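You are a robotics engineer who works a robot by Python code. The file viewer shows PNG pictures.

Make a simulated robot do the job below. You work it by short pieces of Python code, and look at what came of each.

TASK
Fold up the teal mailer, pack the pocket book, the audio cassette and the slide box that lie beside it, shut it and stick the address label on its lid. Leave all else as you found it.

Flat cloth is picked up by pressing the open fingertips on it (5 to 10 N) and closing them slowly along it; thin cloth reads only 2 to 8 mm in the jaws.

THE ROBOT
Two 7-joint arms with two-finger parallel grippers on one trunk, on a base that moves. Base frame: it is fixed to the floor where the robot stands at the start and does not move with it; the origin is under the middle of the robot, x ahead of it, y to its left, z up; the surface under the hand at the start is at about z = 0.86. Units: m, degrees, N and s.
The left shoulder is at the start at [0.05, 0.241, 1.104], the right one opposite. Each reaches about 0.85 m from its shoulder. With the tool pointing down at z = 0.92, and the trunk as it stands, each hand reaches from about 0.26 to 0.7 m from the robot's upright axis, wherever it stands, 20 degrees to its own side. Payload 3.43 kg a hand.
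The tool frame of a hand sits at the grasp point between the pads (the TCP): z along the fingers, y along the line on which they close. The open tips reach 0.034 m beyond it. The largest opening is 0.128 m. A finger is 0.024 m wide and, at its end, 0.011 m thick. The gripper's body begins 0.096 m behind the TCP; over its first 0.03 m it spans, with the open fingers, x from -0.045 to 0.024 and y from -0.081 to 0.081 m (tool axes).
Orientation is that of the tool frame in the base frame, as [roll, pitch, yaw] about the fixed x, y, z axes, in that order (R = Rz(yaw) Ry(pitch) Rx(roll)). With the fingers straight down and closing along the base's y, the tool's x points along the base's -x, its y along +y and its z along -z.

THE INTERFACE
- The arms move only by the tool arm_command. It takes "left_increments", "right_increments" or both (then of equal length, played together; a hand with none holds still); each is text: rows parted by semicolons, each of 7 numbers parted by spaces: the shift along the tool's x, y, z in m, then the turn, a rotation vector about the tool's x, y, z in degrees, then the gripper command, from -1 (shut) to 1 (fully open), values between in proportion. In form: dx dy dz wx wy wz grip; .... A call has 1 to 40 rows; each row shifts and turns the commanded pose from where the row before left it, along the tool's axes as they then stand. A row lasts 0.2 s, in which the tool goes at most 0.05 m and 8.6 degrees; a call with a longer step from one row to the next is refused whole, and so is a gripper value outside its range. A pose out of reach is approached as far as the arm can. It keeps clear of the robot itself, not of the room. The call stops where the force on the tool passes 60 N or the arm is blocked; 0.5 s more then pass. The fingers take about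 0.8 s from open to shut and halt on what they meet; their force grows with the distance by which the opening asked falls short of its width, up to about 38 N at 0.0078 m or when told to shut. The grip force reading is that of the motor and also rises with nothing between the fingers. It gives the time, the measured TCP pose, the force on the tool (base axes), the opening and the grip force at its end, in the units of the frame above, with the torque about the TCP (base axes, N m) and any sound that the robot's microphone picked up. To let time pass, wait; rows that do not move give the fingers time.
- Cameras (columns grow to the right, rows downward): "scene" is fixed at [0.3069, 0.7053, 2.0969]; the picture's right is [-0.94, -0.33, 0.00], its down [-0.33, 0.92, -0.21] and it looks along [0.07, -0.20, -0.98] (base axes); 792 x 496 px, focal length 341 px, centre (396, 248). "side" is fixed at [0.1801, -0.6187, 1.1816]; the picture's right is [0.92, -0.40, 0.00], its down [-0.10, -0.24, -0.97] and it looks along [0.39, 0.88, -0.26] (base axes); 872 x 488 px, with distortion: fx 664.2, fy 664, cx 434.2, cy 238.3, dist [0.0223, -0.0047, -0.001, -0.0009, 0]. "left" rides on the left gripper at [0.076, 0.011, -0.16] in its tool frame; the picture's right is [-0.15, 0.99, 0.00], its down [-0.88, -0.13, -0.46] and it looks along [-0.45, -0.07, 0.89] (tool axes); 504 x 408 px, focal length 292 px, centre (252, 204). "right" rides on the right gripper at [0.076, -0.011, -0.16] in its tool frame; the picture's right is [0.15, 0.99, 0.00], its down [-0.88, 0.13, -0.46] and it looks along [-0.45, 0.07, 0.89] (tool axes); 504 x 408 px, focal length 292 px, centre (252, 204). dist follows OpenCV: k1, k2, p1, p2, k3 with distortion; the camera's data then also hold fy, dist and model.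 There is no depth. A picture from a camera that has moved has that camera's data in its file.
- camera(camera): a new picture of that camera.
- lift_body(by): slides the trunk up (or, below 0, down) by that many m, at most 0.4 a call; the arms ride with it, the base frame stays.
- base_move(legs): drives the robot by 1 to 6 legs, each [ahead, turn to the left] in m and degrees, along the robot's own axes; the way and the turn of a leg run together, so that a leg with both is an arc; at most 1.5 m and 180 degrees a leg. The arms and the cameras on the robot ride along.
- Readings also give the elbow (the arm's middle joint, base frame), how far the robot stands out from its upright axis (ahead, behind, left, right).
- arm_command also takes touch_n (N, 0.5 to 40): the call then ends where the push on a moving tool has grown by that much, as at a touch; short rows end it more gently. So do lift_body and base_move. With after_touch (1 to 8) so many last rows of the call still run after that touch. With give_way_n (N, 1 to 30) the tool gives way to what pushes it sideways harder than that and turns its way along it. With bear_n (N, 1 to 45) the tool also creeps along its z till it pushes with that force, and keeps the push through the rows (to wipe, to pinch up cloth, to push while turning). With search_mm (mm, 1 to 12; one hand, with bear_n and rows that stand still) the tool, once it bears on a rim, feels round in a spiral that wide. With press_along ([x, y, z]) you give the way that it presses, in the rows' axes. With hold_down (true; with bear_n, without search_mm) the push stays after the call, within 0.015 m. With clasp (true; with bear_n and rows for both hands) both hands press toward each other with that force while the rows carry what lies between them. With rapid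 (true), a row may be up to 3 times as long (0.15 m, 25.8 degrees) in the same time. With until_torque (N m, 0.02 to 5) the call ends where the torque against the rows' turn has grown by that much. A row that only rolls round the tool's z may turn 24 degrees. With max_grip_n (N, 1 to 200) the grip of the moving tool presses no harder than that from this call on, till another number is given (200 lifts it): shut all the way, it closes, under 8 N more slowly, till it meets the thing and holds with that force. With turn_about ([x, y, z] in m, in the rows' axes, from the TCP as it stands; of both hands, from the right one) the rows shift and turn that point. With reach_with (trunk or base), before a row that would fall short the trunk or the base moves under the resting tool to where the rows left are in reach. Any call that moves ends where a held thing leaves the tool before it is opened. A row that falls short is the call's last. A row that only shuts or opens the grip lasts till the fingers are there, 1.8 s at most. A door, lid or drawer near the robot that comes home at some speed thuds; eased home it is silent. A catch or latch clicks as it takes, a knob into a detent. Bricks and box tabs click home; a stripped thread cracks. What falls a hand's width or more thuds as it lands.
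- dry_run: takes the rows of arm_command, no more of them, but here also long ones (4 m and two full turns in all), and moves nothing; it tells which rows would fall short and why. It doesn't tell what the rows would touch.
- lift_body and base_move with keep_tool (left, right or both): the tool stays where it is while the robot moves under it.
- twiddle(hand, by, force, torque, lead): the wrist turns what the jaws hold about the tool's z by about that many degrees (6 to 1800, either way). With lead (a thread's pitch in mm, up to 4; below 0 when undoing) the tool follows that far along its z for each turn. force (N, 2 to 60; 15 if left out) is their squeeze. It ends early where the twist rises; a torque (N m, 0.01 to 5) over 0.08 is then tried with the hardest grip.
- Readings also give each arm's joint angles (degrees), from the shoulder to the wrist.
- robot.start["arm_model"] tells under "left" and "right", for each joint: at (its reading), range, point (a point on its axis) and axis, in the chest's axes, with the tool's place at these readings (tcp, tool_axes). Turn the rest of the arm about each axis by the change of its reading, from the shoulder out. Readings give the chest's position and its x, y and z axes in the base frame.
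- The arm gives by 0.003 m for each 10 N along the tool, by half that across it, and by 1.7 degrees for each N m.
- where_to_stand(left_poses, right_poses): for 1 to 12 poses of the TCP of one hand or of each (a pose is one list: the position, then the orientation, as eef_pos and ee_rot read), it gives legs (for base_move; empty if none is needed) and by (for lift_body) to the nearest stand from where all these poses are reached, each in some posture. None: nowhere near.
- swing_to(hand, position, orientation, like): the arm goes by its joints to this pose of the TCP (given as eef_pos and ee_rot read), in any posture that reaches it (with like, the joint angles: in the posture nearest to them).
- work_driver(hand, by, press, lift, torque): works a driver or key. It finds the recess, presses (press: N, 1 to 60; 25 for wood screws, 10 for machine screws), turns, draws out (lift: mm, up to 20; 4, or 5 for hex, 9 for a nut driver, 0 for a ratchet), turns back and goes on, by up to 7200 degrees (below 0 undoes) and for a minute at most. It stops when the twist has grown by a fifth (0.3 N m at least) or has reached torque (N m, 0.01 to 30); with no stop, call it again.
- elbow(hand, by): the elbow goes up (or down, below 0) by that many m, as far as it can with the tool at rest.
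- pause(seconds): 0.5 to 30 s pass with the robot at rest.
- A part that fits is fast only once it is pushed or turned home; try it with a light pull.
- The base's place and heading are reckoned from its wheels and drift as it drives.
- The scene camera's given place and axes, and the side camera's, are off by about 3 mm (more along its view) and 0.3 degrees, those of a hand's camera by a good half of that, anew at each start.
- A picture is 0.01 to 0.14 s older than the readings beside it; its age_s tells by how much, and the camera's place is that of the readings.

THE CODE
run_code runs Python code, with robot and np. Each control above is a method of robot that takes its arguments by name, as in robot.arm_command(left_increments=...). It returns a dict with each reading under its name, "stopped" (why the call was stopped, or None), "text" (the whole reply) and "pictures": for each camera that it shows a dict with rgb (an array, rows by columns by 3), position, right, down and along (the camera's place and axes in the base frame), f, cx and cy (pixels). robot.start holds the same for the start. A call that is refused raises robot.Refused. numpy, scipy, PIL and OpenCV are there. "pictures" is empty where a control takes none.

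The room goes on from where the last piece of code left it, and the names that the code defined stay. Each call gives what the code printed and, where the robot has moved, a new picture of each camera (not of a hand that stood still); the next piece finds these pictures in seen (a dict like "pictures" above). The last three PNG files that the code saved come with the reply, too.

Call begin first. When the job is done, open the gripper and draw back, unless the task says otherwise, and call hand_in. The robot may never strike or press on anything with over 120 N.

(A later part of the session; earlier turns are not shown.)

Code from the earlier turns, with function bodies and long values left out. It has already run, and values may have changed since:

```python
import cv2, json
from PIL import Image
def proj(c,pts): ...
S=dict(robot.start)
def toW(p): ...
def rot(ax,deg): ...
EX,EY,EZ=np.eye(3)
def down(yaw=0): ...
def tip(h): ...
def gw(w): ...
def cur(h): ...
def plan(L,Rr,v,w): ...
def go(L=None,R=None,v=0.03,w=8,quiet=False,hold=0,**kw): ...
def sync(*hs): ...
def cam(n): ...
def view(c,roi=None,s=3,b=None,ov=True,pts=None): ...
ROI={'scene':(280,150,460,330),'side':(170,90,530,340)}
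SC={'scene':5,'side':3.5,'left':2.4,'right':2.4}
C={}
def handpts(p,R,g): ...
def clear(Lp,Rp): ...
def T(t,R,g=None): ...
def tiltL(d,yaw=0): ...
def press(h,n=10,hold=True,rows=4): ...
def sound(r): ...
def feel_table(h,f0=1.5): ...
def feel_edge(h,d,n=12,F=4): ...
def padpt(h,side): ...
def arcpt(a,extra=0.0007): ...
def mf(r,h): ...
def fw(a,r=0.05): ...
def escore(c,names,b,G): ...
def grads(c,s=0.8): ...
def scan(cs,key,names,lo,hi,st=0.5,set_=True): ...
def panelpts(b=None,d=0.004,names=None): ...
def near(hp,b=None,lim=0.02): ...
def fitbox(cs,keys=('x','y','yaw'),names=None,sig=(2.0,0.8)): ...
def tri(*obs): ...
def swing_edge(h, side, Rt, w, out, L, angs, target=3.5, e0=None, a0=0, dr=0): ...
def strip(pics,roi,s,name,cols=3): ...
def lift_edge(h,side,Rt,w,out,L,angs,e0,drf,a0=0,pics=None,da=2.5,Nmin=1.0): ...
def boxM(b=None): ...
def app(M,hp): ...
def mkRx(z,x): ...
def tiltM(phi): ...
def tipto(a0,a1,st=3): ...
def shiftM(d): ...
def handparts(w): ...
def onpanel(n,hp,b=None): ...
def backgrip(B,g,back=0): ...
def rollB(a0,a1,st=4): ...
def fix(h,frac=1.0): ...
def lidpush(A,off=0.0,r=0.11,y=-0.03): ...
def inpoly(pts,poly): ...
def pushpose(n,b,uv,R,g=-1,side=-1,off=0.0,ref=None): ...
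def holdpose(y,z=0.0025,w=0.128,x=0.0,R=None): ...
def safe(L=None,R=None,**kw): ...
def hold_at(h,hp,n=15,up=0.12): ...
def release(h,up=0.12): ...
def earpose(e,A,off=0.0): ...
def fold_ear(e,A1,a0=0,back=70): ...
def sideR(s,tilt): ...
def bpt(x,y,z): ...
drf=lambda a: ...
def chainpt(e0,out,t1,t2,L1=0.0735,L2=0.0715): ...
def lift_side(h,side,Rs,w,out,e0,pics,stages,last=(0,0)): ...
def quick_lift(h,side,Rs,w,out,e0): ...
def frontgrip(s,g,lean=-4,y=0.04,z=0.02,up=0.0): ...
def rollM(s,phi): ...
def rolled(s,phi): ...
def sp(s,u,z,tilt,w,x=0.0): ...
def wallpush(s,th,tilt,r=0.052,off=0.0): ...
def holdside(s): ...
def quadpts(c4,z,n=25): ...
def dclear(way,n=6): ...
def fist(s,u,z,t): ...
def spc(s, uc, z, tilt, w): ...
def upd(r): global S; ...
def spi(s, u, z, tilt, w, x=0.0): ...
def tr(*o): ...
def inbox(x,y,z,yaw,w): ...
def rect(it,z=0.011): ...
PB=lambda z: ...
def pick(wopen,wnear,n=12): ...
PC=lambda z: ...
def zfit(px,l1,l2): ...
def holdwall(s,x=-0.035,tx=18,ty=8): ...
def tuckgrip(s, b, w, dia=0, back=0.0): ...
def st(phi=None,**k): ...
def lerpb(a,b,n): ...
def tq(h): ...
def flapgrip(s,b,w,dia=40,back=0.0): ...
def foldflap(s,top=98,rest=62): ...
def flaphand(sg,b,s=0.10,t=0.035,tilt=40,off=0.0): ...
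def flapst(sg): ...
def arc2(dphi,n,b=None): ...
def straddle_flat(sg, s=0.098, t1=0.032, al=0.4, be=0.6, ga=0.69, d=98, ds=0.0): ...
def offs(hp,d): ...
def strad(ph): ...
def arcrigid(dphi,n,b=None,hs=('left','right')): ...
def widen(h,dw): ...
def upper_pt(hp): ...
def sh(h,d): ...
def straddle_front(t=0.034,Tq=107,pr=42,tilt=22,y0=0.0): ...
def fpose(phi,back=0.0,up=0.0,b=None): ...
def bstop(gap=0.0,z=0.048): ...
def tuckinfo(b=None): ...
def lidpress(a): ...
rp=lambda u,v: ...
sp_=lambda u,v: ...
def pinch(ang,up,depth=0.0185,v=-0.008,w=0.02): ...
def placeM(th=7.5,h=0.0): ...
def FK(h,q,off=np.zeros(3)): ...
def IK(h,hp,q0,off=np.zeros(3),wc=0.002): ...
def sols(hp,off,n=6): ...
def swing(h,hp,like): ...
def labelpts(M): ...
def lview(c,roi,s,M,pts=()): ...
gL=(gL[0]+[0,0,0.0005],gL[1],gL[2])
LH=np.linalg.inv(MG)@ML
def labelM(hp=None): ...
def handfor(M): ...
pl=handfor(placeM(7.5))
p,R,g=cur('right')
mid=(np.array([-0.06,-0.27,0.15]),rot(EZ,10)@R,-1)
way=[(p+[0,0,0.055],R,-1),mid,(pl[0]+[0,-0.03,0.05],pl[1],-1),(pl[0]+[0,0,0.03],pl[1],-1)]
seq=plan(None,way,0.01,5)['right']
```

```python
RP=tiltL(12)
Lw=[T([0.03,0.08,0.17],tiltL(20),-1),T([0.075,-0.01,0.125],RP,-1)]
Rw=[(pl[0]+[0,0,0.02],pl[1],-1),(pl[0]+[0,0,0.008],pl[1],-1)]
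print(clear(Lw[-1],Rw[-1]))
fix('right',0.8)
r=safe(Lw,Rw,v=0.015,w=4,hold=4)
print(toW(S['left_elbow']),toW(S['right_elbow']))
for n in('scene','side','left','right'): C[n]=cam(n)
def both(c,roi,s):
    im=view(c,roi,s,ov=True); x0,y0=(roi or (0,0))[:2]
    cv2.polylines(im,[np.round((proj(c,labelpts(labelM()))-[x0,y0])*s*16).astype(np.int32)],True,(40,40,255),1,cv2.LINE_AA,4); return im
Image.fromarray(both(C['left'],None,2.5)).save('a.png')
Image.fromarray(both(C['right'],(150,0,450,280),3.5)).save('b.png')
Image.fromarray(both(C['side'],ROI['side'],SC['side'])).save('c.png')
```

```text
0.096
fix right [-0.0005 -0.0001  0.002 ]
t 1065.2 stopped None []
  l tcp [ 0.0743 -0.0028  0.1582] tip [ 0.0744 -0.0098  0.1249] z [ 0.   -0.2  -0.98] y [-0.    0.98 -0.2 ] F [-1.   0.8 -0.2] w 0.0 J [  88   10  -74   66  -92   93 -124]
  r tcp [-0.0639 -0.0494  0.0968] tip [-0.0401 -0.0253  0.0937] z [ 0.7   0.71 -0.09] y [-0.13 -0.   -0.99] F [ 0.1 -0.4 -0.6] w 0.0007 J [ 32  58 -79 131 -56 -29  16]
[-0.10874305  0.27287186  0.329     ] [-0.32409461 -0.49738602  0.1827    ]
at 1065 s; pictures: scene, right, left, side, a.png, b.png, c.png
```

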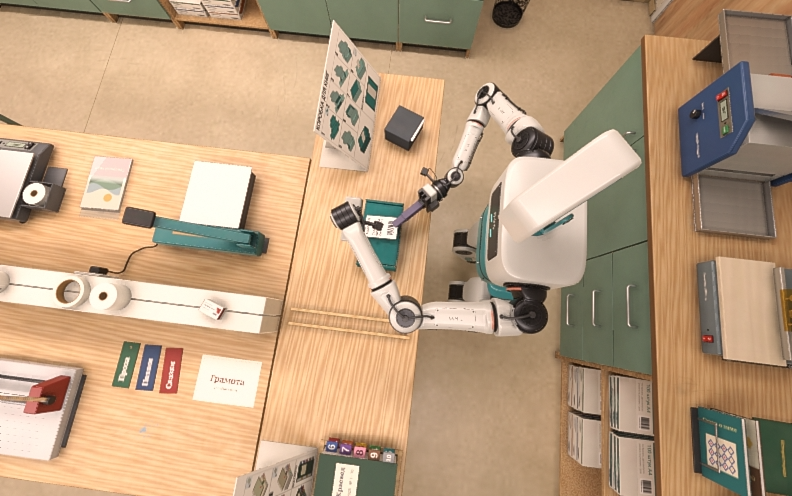

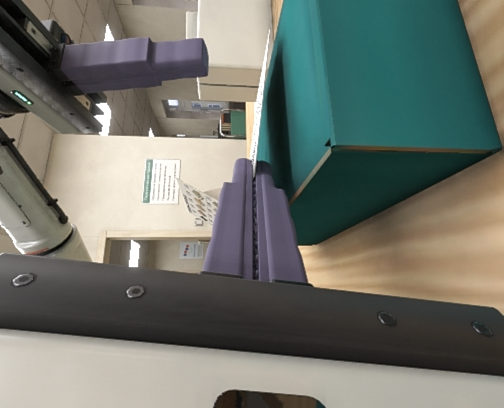

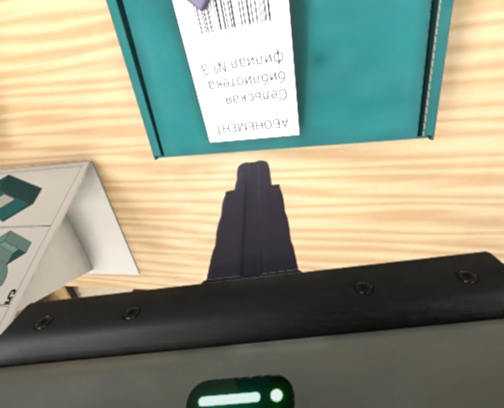

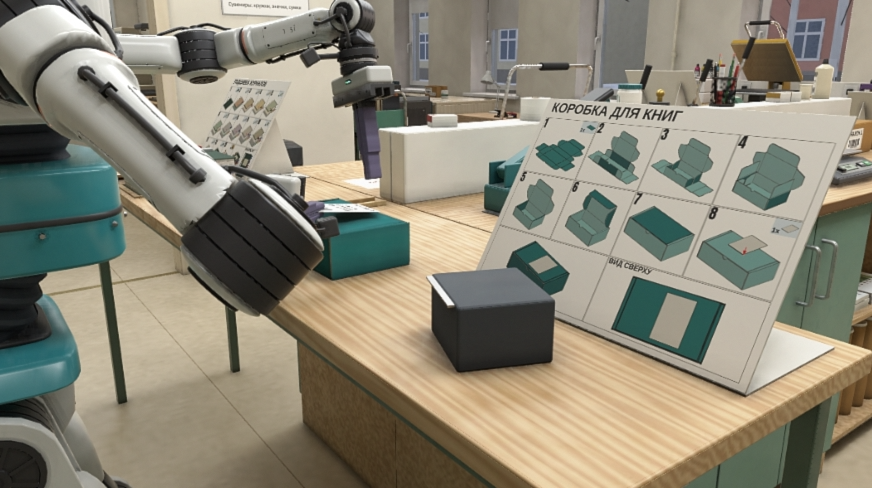

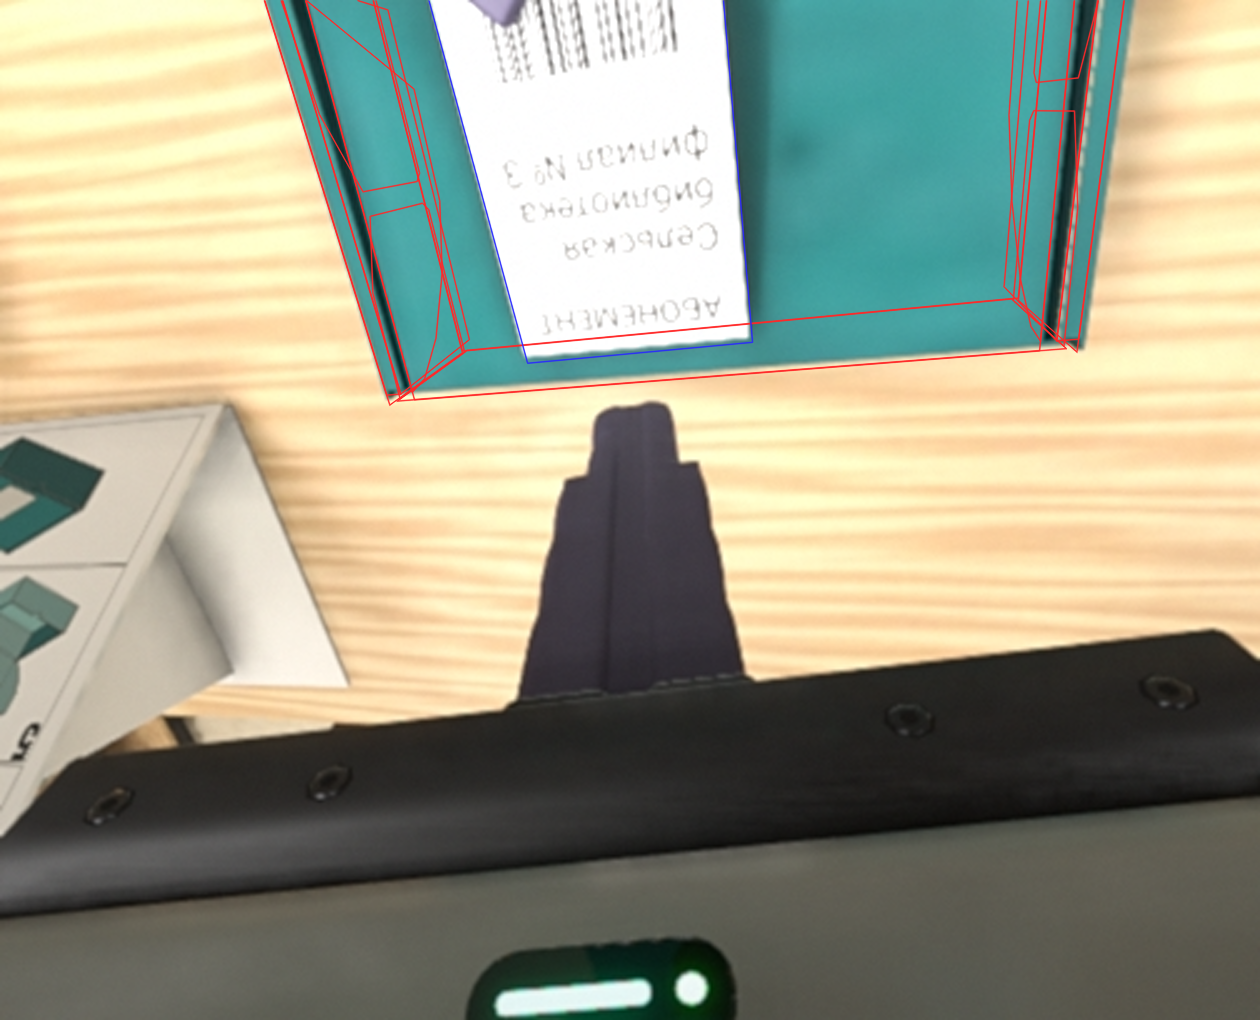

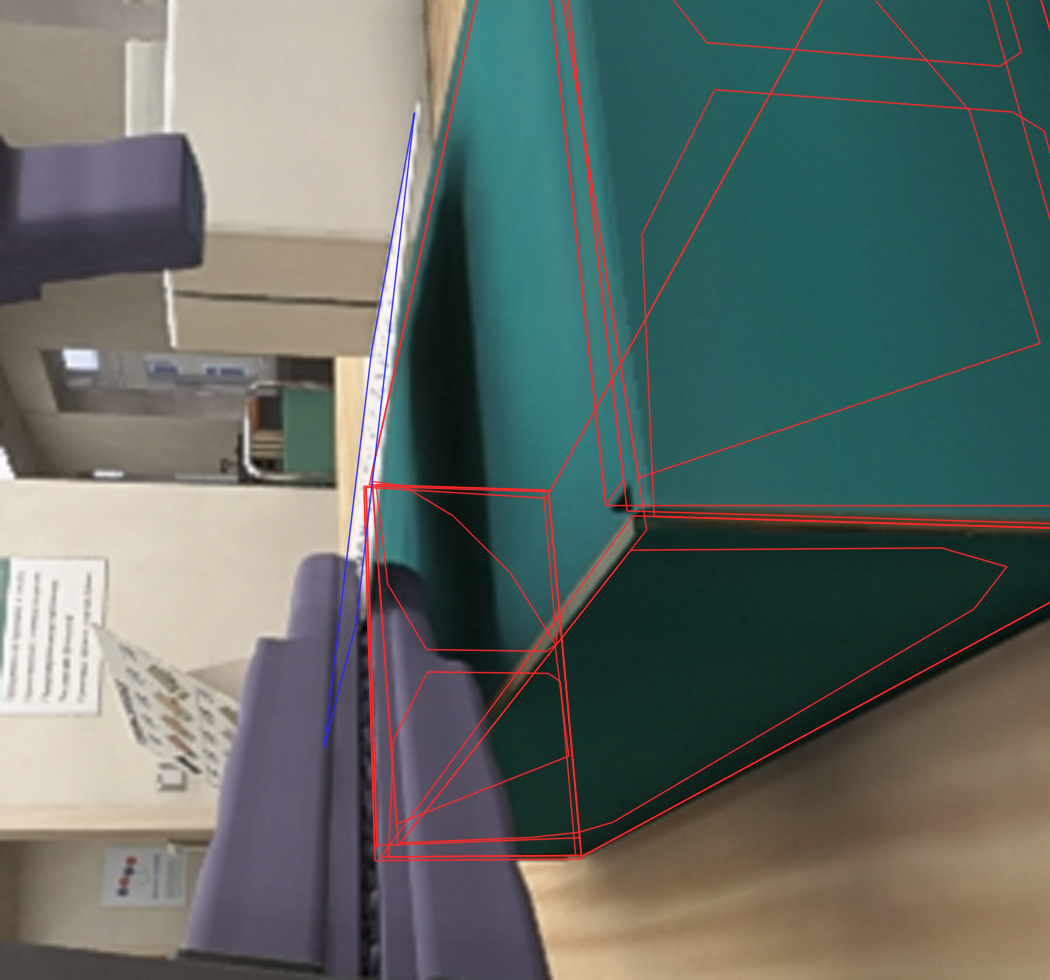

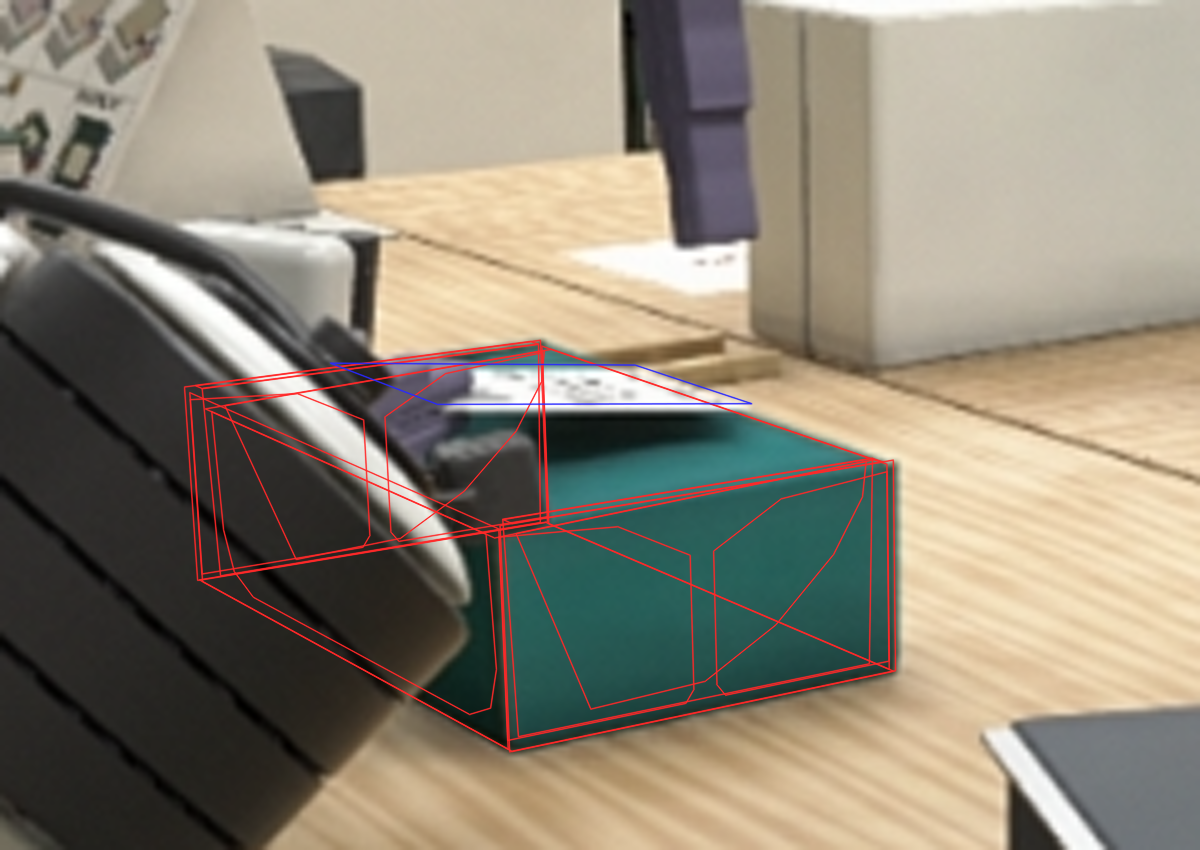

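```python
Mi=np.linalg.inv(boxM())
def lab_in_box(): return (Mi@np.c_[labelpts(labelM()),np.ones(4)].T).T[:,:3].round(4)
print(lab_in_box())
fix('right',0.6)
r=go(R=[(pl[0]+[0,0,0.003],pl[1],-1)],v=0.001,hold=3,touch_n=2,quiet=True); print(r['stopped'],mf(r,'right'),lab_in_box()[2:])
for dz in(0.0015,0.0,-0.001,-0.002):
    if r['stopped'] or mf(r,'right')[2]>1.0: break
    r=go(R=[(pl[0]+[0,0,dz],pl[1],-1)],v=0.001,hold=4,quiet=True); print(dz,r['stopped'],mf(r,'right'),lab_in_box()[2:],S['right_gripper_width'])
for n in('side','left','right'): C[n]=cam(n)
Image.fromarray(both(C['left'],(80,0,480,220),3)).save('a.png')
Image.fromarray(view(C['right'],(200,0,380,240),4.5,ov=False)).save('b.png')
Image.fromarray(view(C['side'],ROI['side'],SC['side'],ov=False)).save('c.png')
```

```text
[[-0.058  -0.0559  0.0953]
 [-0.0584  0.0211  0.0952]
 [ 0.0557  0.0216  0.0804]
 [ 0.056  -0.0554  0.0804]]
fix right [-0.0012  0.0009  0.0006]
None [ 0.1 -0.  -0. ] [[ 0.0573  0.0198  0.0737]
 [ 0.0577 -0.0572  0.0737]]
0.0015 None [-0.   0.3 -0.2] [[ 0.058   0.0184  0.0712]
 [ 0.0583 -0.0586  0.0712]] 0.0007
0.0 None [ 0.2 -0.4  2.1] [[ 0.0561  0.0195  0.07  ]
 [ 0.0563 -0.0575  0.07  ]] 0.0006
at 1070 s; pictures: scene, right, side, a.png, b.png, c.png
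```

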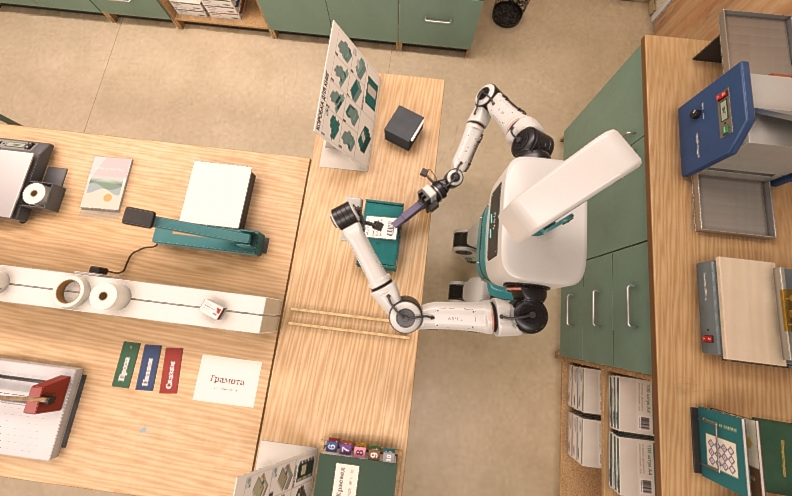

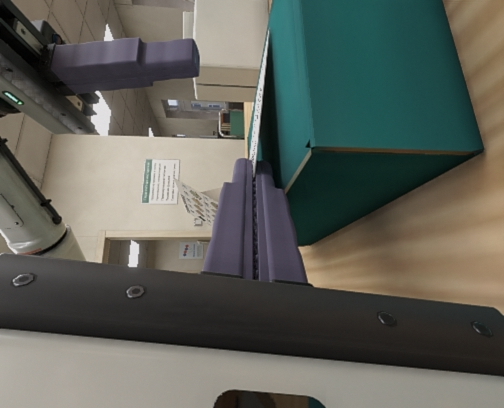

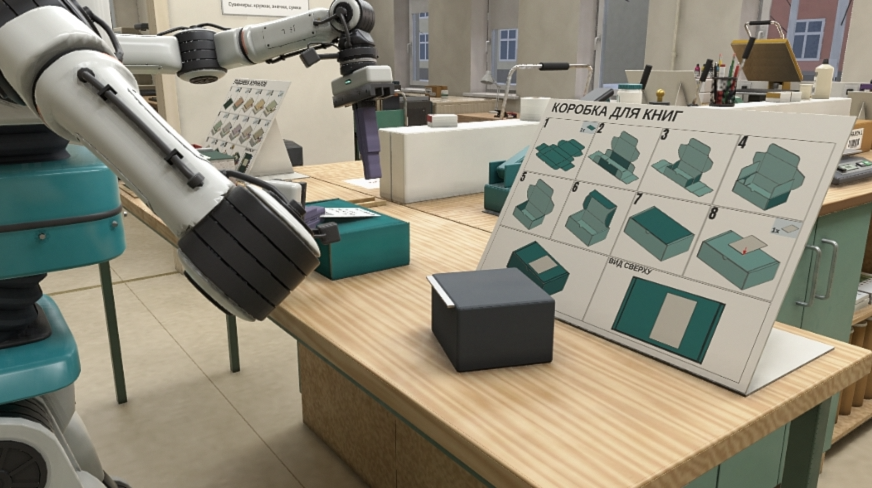

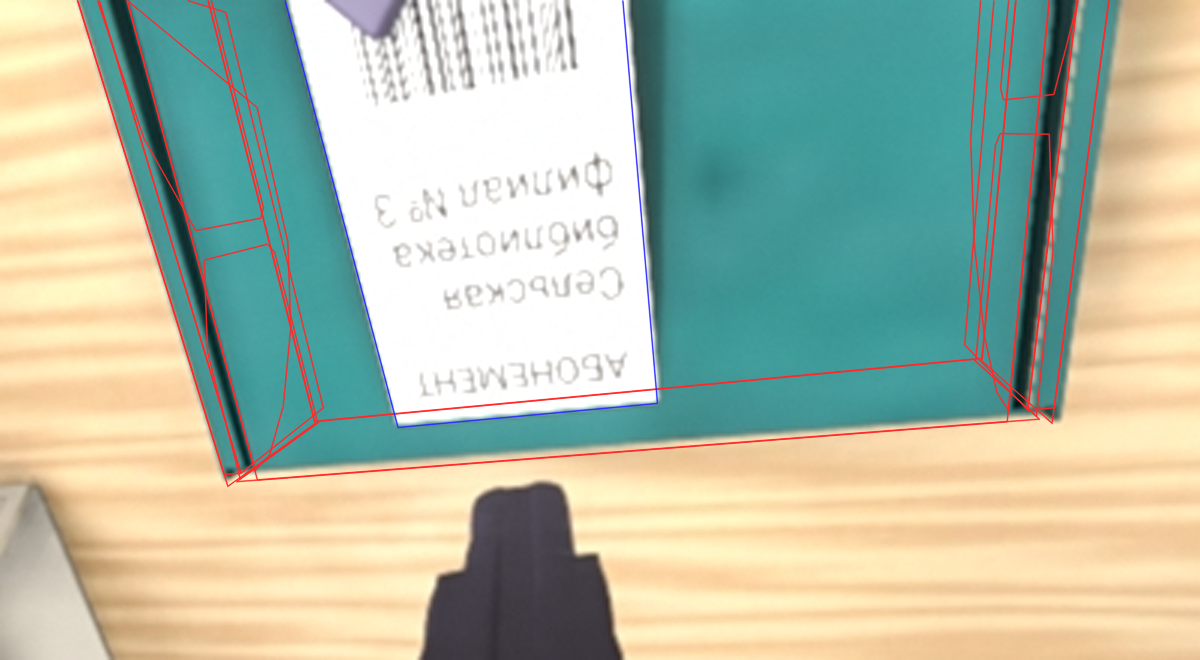

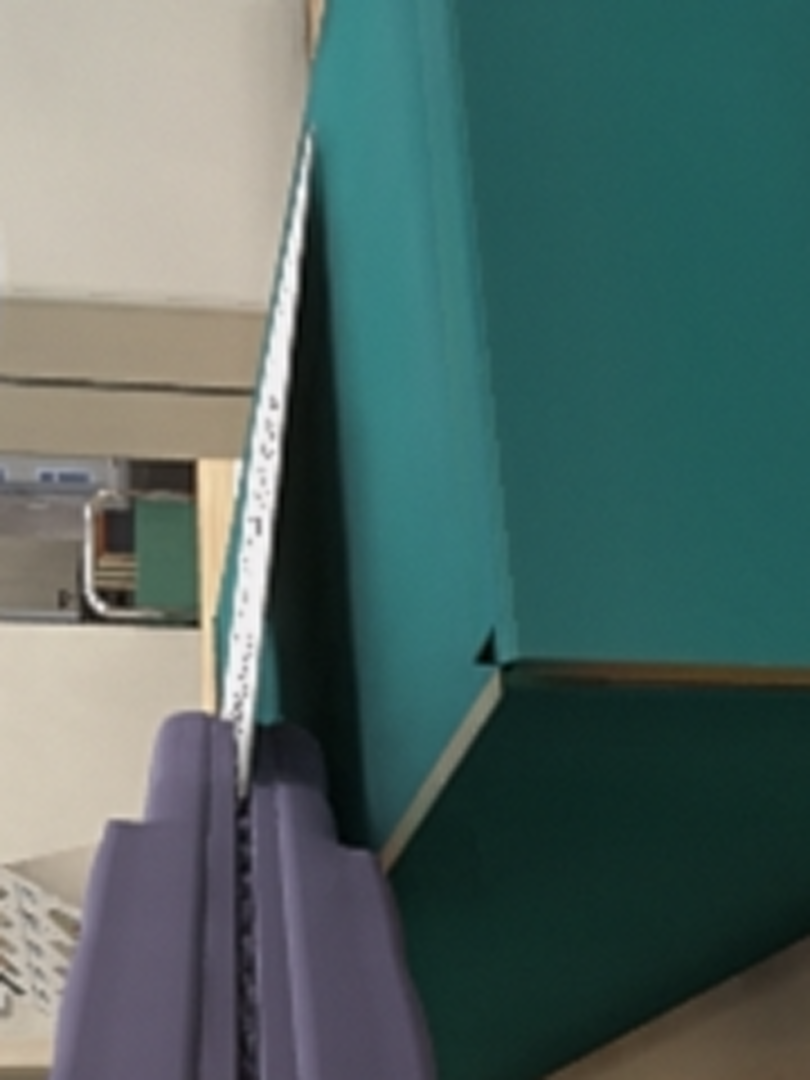

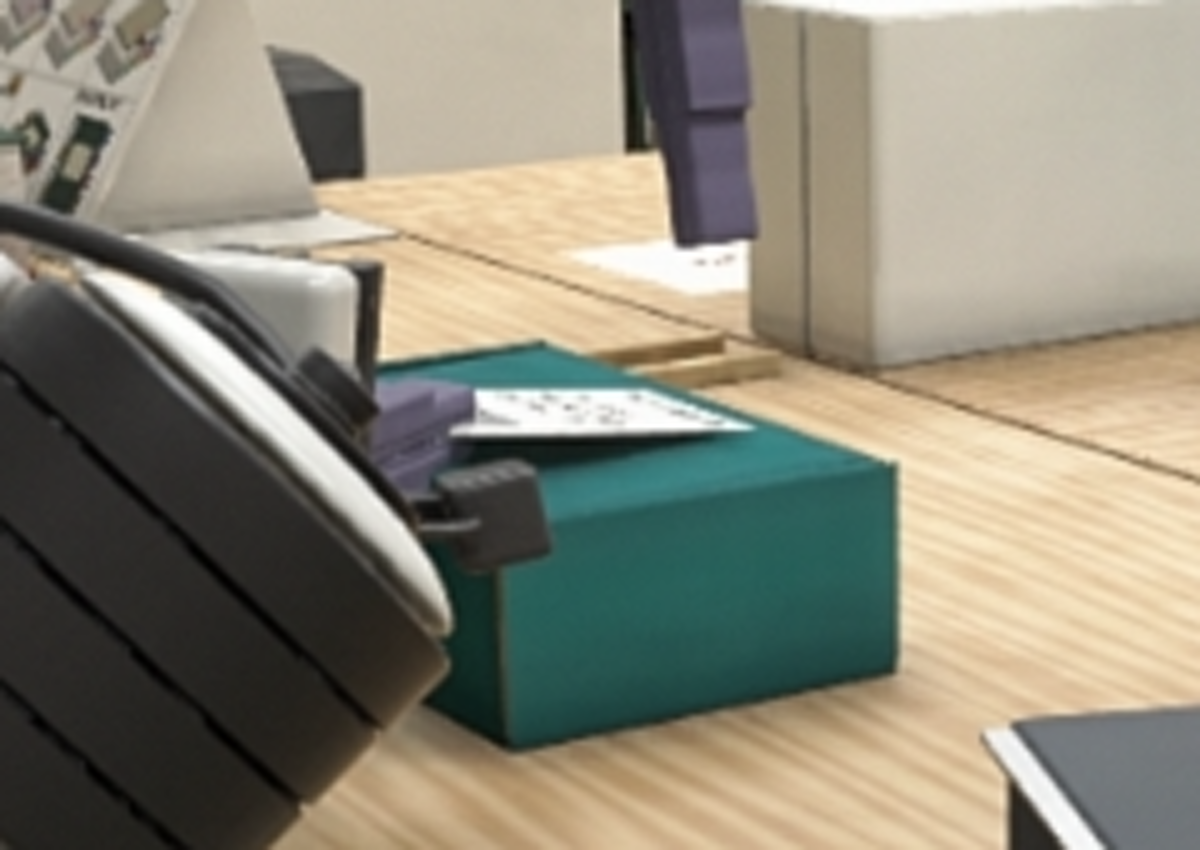

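```python
RP=down(0)
pin=T((boxM()@[0.052,-0.019,0.074,1])[:3],RP,-1)
print(clear(pin,cur('right')))
safe(L=[(pin[0]+[0,0,0.03],RP,-1),(pin[0]+[0,0,0.008],RP,-1)],v=0.008,w=4,hold=3,quiet=True); fix('left',0.8)
r=go(L=[(pin[0]-[0,0,0.005],RP,-1)],v=0.001,touch_n=1.5)
r=press('left',3)
print(mf(r,'left'),mf(r,'right'),S['right_gripper_width'])
for n in('side','left','right'): C[n]=cam(n)
Image.fromarray(both(C['left'],(80,0,480,220),3)).save('a.png')
Image.fromarray(view(C['right'],(200,0,380,240),4.5,ov=False)).save('b.png')
Image.fromarray(view(C['side'],ROI['side'],SC['side'],ov=False)).save('c.png')
```

```text
0.074
fix left [ 0.0001 -0.0018  0.0009]
   !! {'stopped in row 10 (left hand)': "the force on the tool changed by as much as was asked; the commanded pose now lies on the row's line, as far along as the tool got"}
t 1074.5 stopped stopped in row 10 (left hand): the force on the tool changed by as much as was asked; the commanded pose now lies on the row's line, as far along as the tool got []
  l tcp [ 0.0564 -0.0174  0.1093] tip [ 0.0562 -0.0173  0.0753] z [-0.01  0.   -1.  ] y [-0.  1.  0.] F [-0.1 -0.3  1.2] w 0.0 J [  87    2  -82   63  -96   96 -120]
  r tcp [-0.0636 -0.0513  0.0864] tip [-0.0397 -0.0273  0.0833] z [ 0.7   0.71 -0.09] y [-0.13 -0.   -0.99] F [0.1 0.1 1. ] w 0.0006 J [ 30  58 -79 130 -58 -28  18]
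t 1075.5 stopped None []
  l tcp [ 0.0564 -0.0175  0.1091] tip [ 0.0562 -0.0174  0.0751] z [-0.01  0.   -1.  ] y [-0.  1.  0.] F [ 0.1 -0.   3.8] w 0.0 J [  87    2  -82   63  -96   96 -120]
  r tcp [-0.0636 -0.0513  0.0864] tip [-0.0398 -0.0272  0.0833] z [ 0.7   0.71 -0.09] y [-0.13 -0.   -0.99] F [ 1.1 -0.4  0.8] w 0.0006 J [ 30  58 -79 130 -58 -28  18]
[0.1 0.2 2.8] [0.7 0.1 1. ] 0.0006
at 1075 s; pictures: scene, left, side, a.png, b.png, c.png
```

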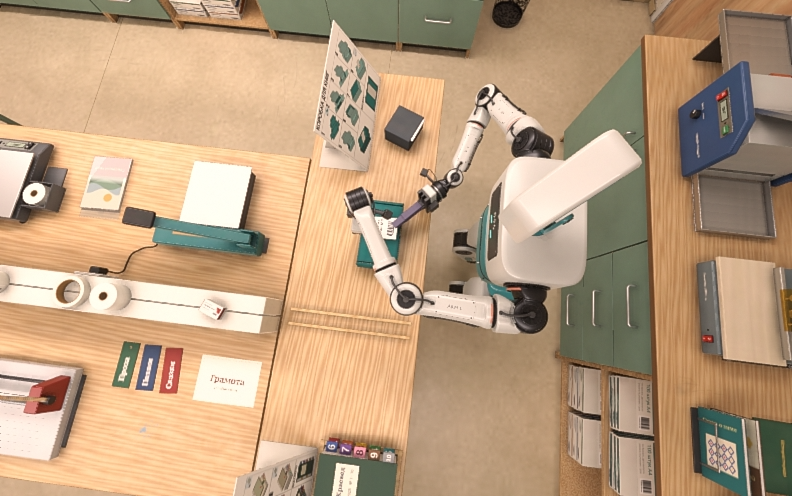

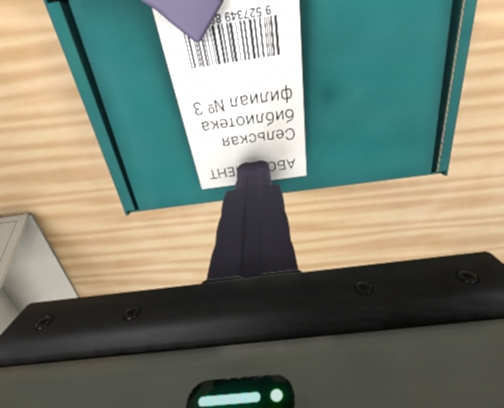

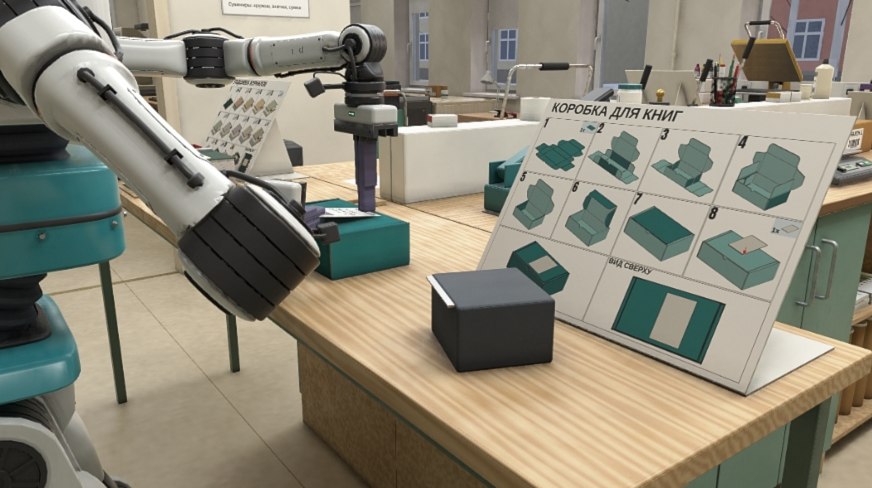

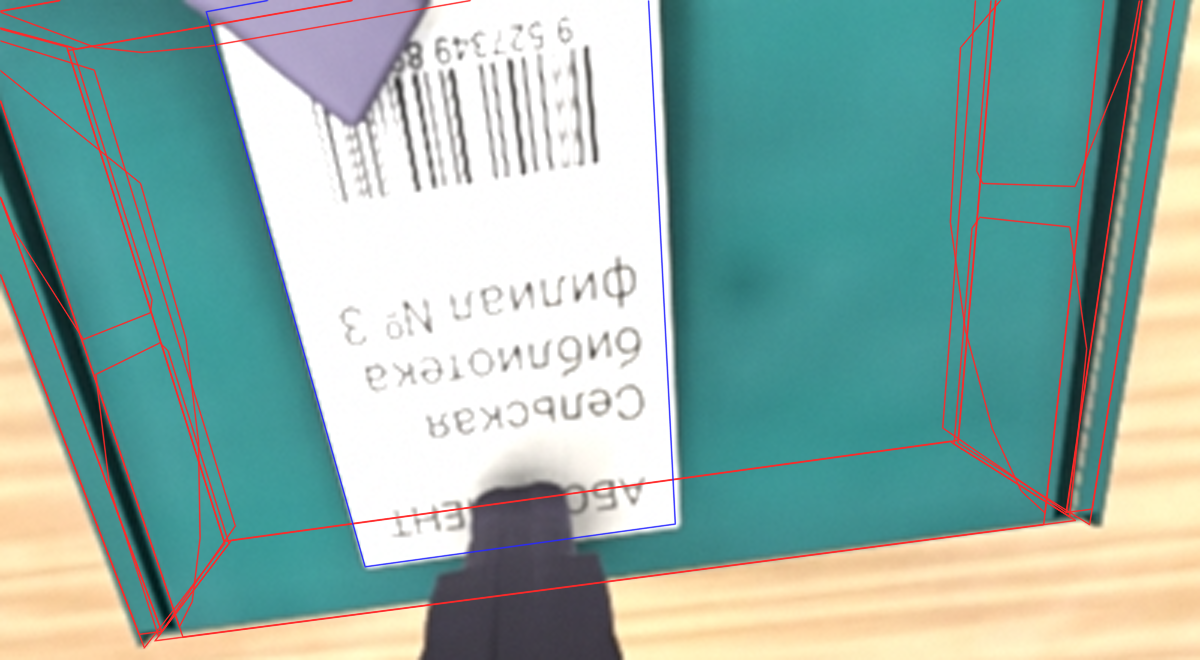

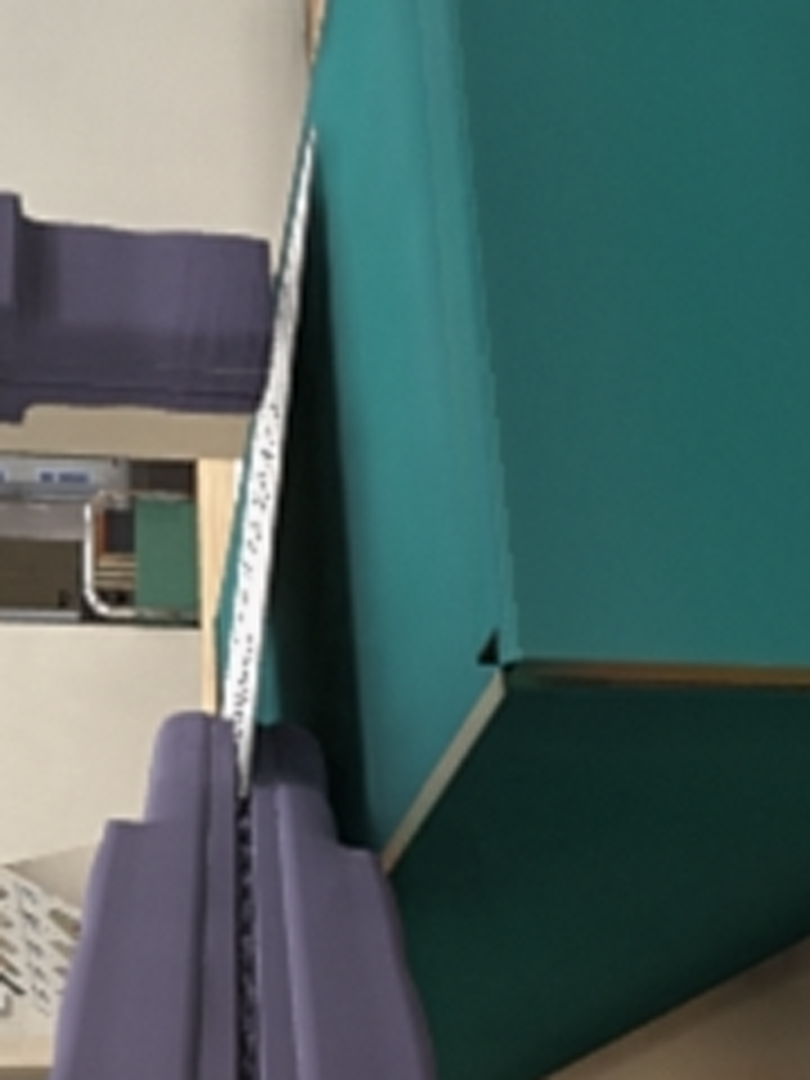

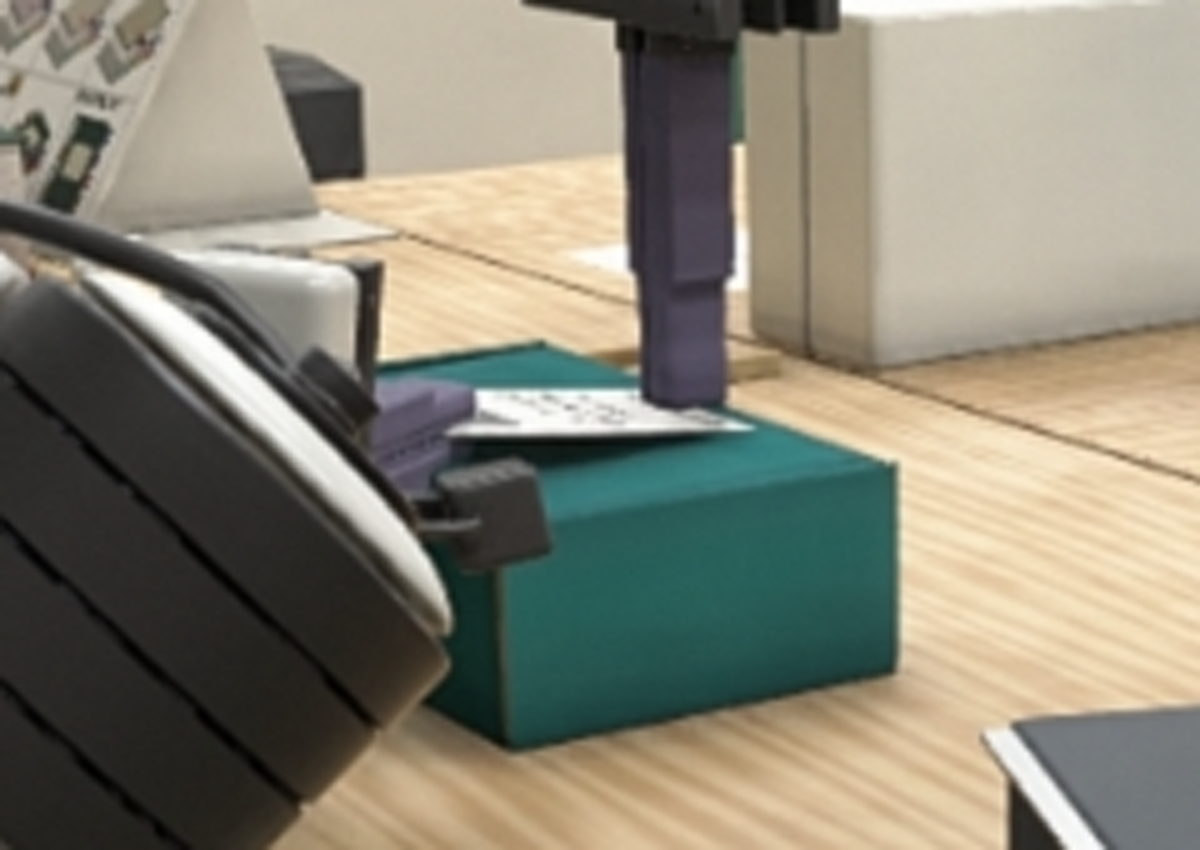

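```python
p,R,g=cur('right'); upv=-R[:,1]
r=go(R=[(p+0.001*upv,R,gw(0.004)),(p+0.0035*upv,R,gw(0.008))],v=0.0008,hold=6)
print(mf(r,'left'),mf(r,'right'),S['right_gripper_width'])
C['right']=cam('right'); Image.fromarray(view(C['right'],(200,0,380,240),4.5,ov=False)).save('a.png')
back=-placeM(7.5)[:3,0]
r=go(R=[sh('right',back*0.032)],v=0.0015,hold=5)
print(mf(r,'left'),mf(r,'right'))
for n in('side','left','right'): C[n]=cam(n)
Image.fromarray(view(C['right'],(200,0,380,240),4.5,ov=False)).save('b.png')
Image.fromarray(view(C['side'],ROI['side'],SC['side'],ov=False)).save('c.png')
```

```text
t 1078.0 stopped None []
  l tcp [ 0.0564 -0.0176  0.1092] tip [ 0.0562 -0.0175  0.0752] z [-0.01  0.   -1.  ] y [-0.  1.  0.] F [-0.   0.4  3.2] w 0.0 J [  87    2  -82   63  -96   96 -120]
  r tcp [-0.0618 -0.0495  0.0903] tip [-0.0381 -0.0254  0.0872] z [ 0.7   0.71 -0.09] y [-0.13 -0.   -0.99] F [1.  0.4 1.2] w 0.0071 J [ 31  58 -79 130 -57 -28  17]
[0.6 0.3 2.5] [0.5 0.3 0.6] 0.0071
t 1083.5 stopped None []
  l tcp [ 0.0561 -0.0167  0.1058] tip [ 0.056  -0.0166  0.0718] z [-0.  0. -1.] y [-0.  1.  0.] F [0.2 0.1 2.6] w 0.0 J [  87    2  -82   63  -96   95 -120]
  r tcp [-0.0931 -0.0521  0.0963] tip [-0.0693 -0.028   0.0932] z [ 0.7   0.71 -0.09] y [-0.13 -0.   -0.99] F [-0.2 -0.2 -0.3] w 0.0072 J [ 27  60 -80 135 -59 -32  15]
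[0.1 0.2 3.2] [ 0.2 -0.1 -0.3]
at 1084 s; pictures: scene, right, side, a.png, b.png, c.png
```

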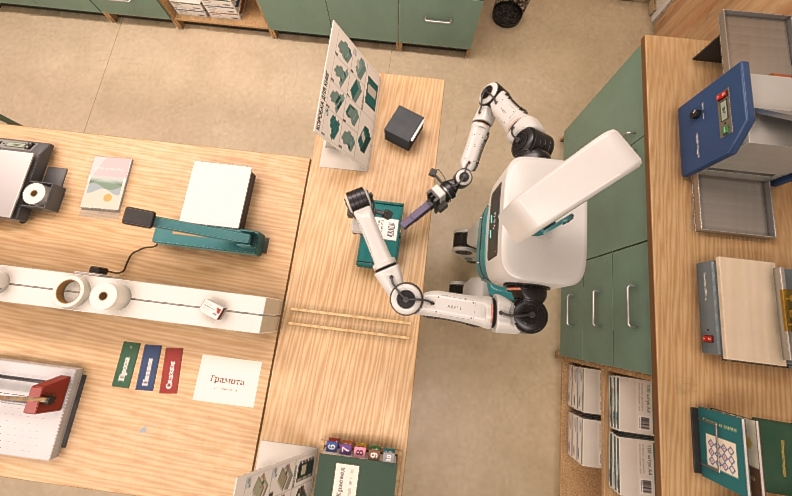

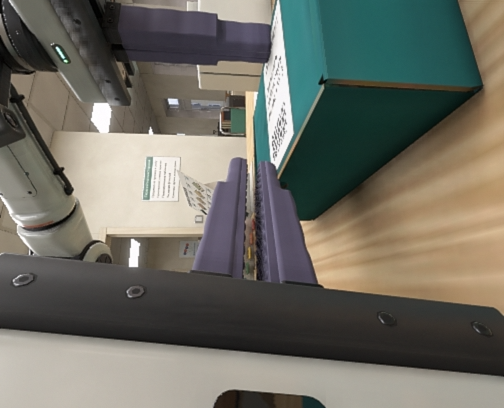

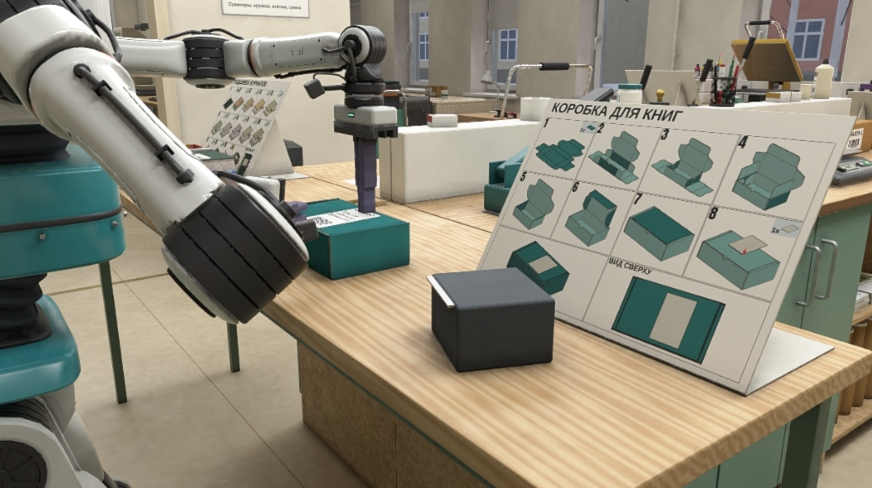

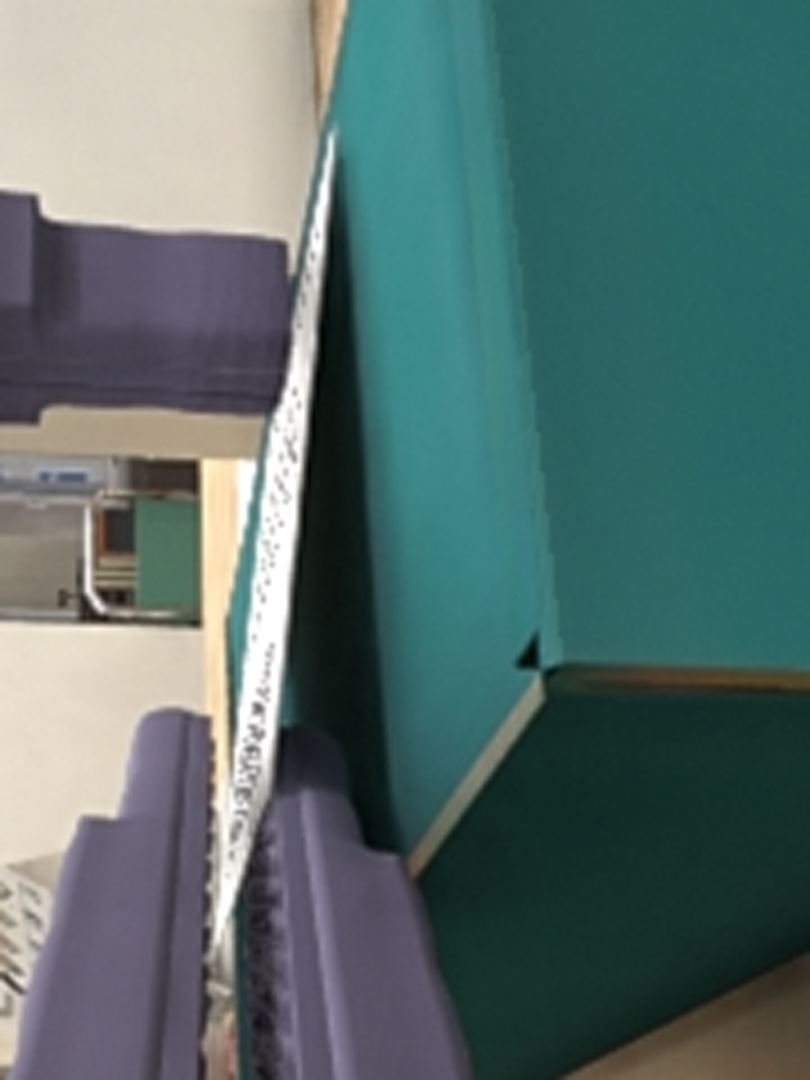

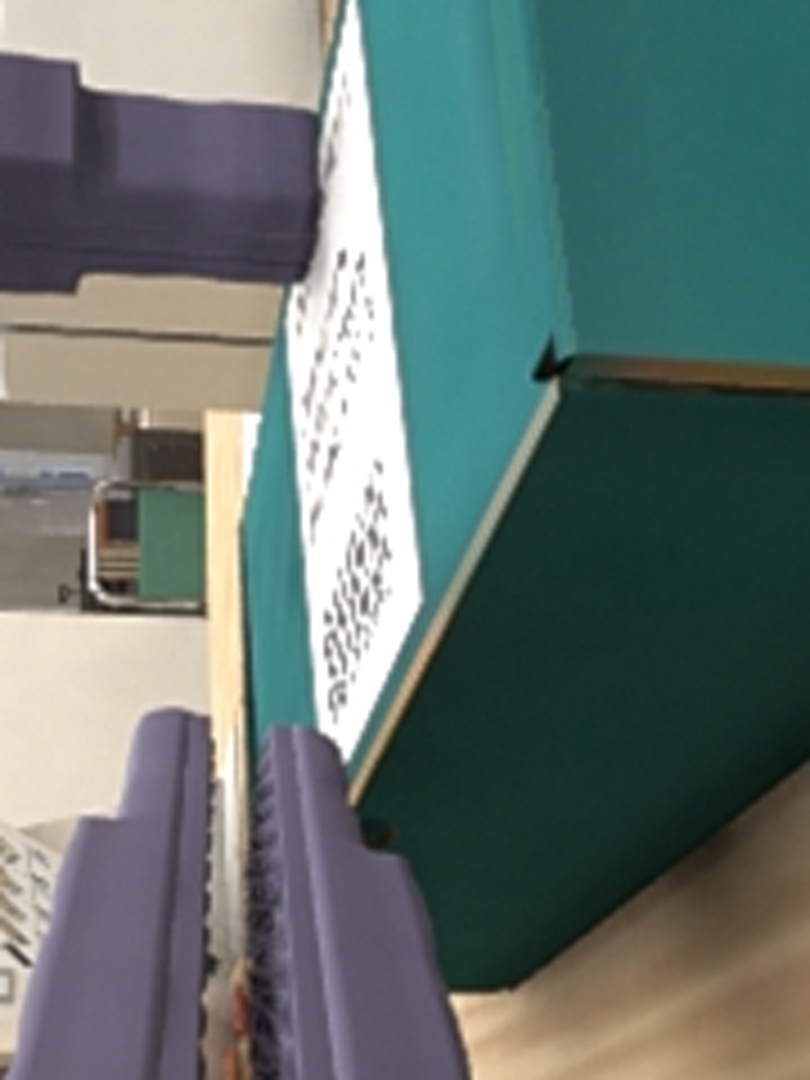

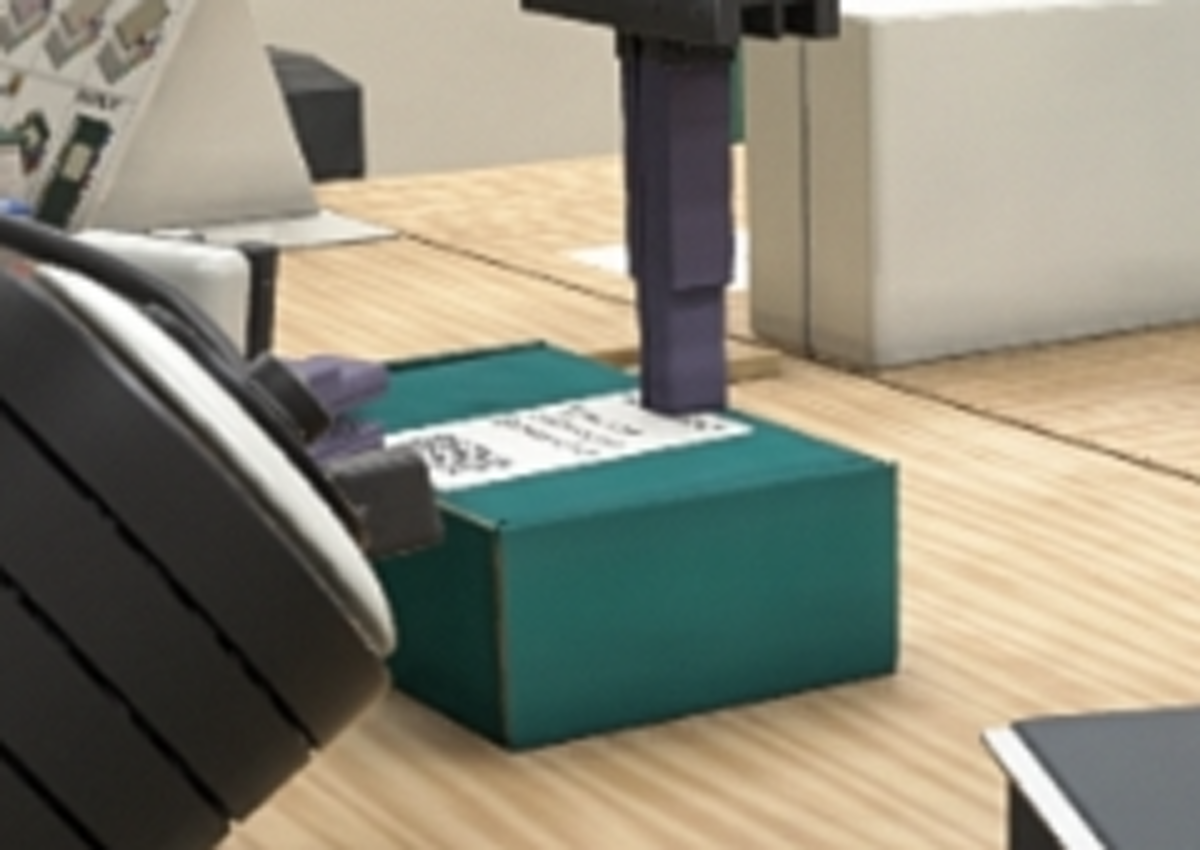

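```python
p,R,g=cur('right')
way=[(p+[0.02,-0.02,0.05],R,g),(np.array([-0.06,-0.27,0.17]),rot(EZ,10)@gL[1],g),(np.array([-0.12,-0.45,0.2]),gL[1],gw(0.06))]
print(dclear(way))
safe(R=way,v=0.015,w=5,hold=1,quiet=True)
r=press('left',7,hold=False,rows=6); print(mf(r,'left'))
sync('left'); go(L=[sh('left',[0,0,0.012])],v=0.004,hold=2,quiet=True)
def dab(x,y,n=7):
    z=0.0712-0.005*(0.056-x)/0.136
    hp=T((boxM()@[x,y,z,1])[:3],RP,-1)
    go(L=[(hp[0]+[0,0,0.012],RP,-1),(hp[0]+[0,0,0.005],RP,-1)],v=0.008,hold=2,quiet=True)
    p,R,g=cur('left')
    r=robot.arm_command(left_increments='; '.join(['0 0 0.001 0 0 0 -1']*12),touch_n=2); S.update(r); sync('left')
    r=upd(robot.arm_command(left_increments='; '.join(['0 0 0 0 0 0 -1']*8),bear_n=n)); sync('left')
    print((x,y),(Mi@np.r_[tip('left'),1])[:3].round(4),mf(r,'left'),r['stopped'])
    go(L=[(hp[0]+[0,0,0.012],RP,-1)],v=0.004,hold=1,quiet=True)
dab(0.0,-0.019)
for n in('side','left'): C[n]=cam(n)
Image.fromarray(view(C['left'],None,2,ov=False)).save('a.png')
Image.fromarray(view(C['side'],ROI['side'],SC['side'],ov=False)).save('b.png')
```

```text
[0.048, 0.049]
t 1091.7 stopped None []
  l tcp [ 0.056  -0.0167  0.1057] tip [ 0.056  -0.0166  0.0717] z [-0.  0. -1.] y [-0.  1.  0.] F [-0.5  0.4  6. ] w 0.0 J [  87    2  -82   63  -96   95 -119]
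  r tcp [-0.1198 -0.45    0.1976] tip [-0.0885 -0.4366  0.1978] z [0.92 0.39 0.01] y [ 0.01  0.   -1.  ] F [-0.5 -0.3  0. ] w 0.0599 J [  19  121  -83  120 -112  -68  101]
[-0.1  0.5  6.3]
(0.0, -0.019) [ 0.0006 -0.02    0.0703] [-0.6  0.9  6.7] None
at 1099 s; pictures: scene, right, left, side, a.png, b.png
```

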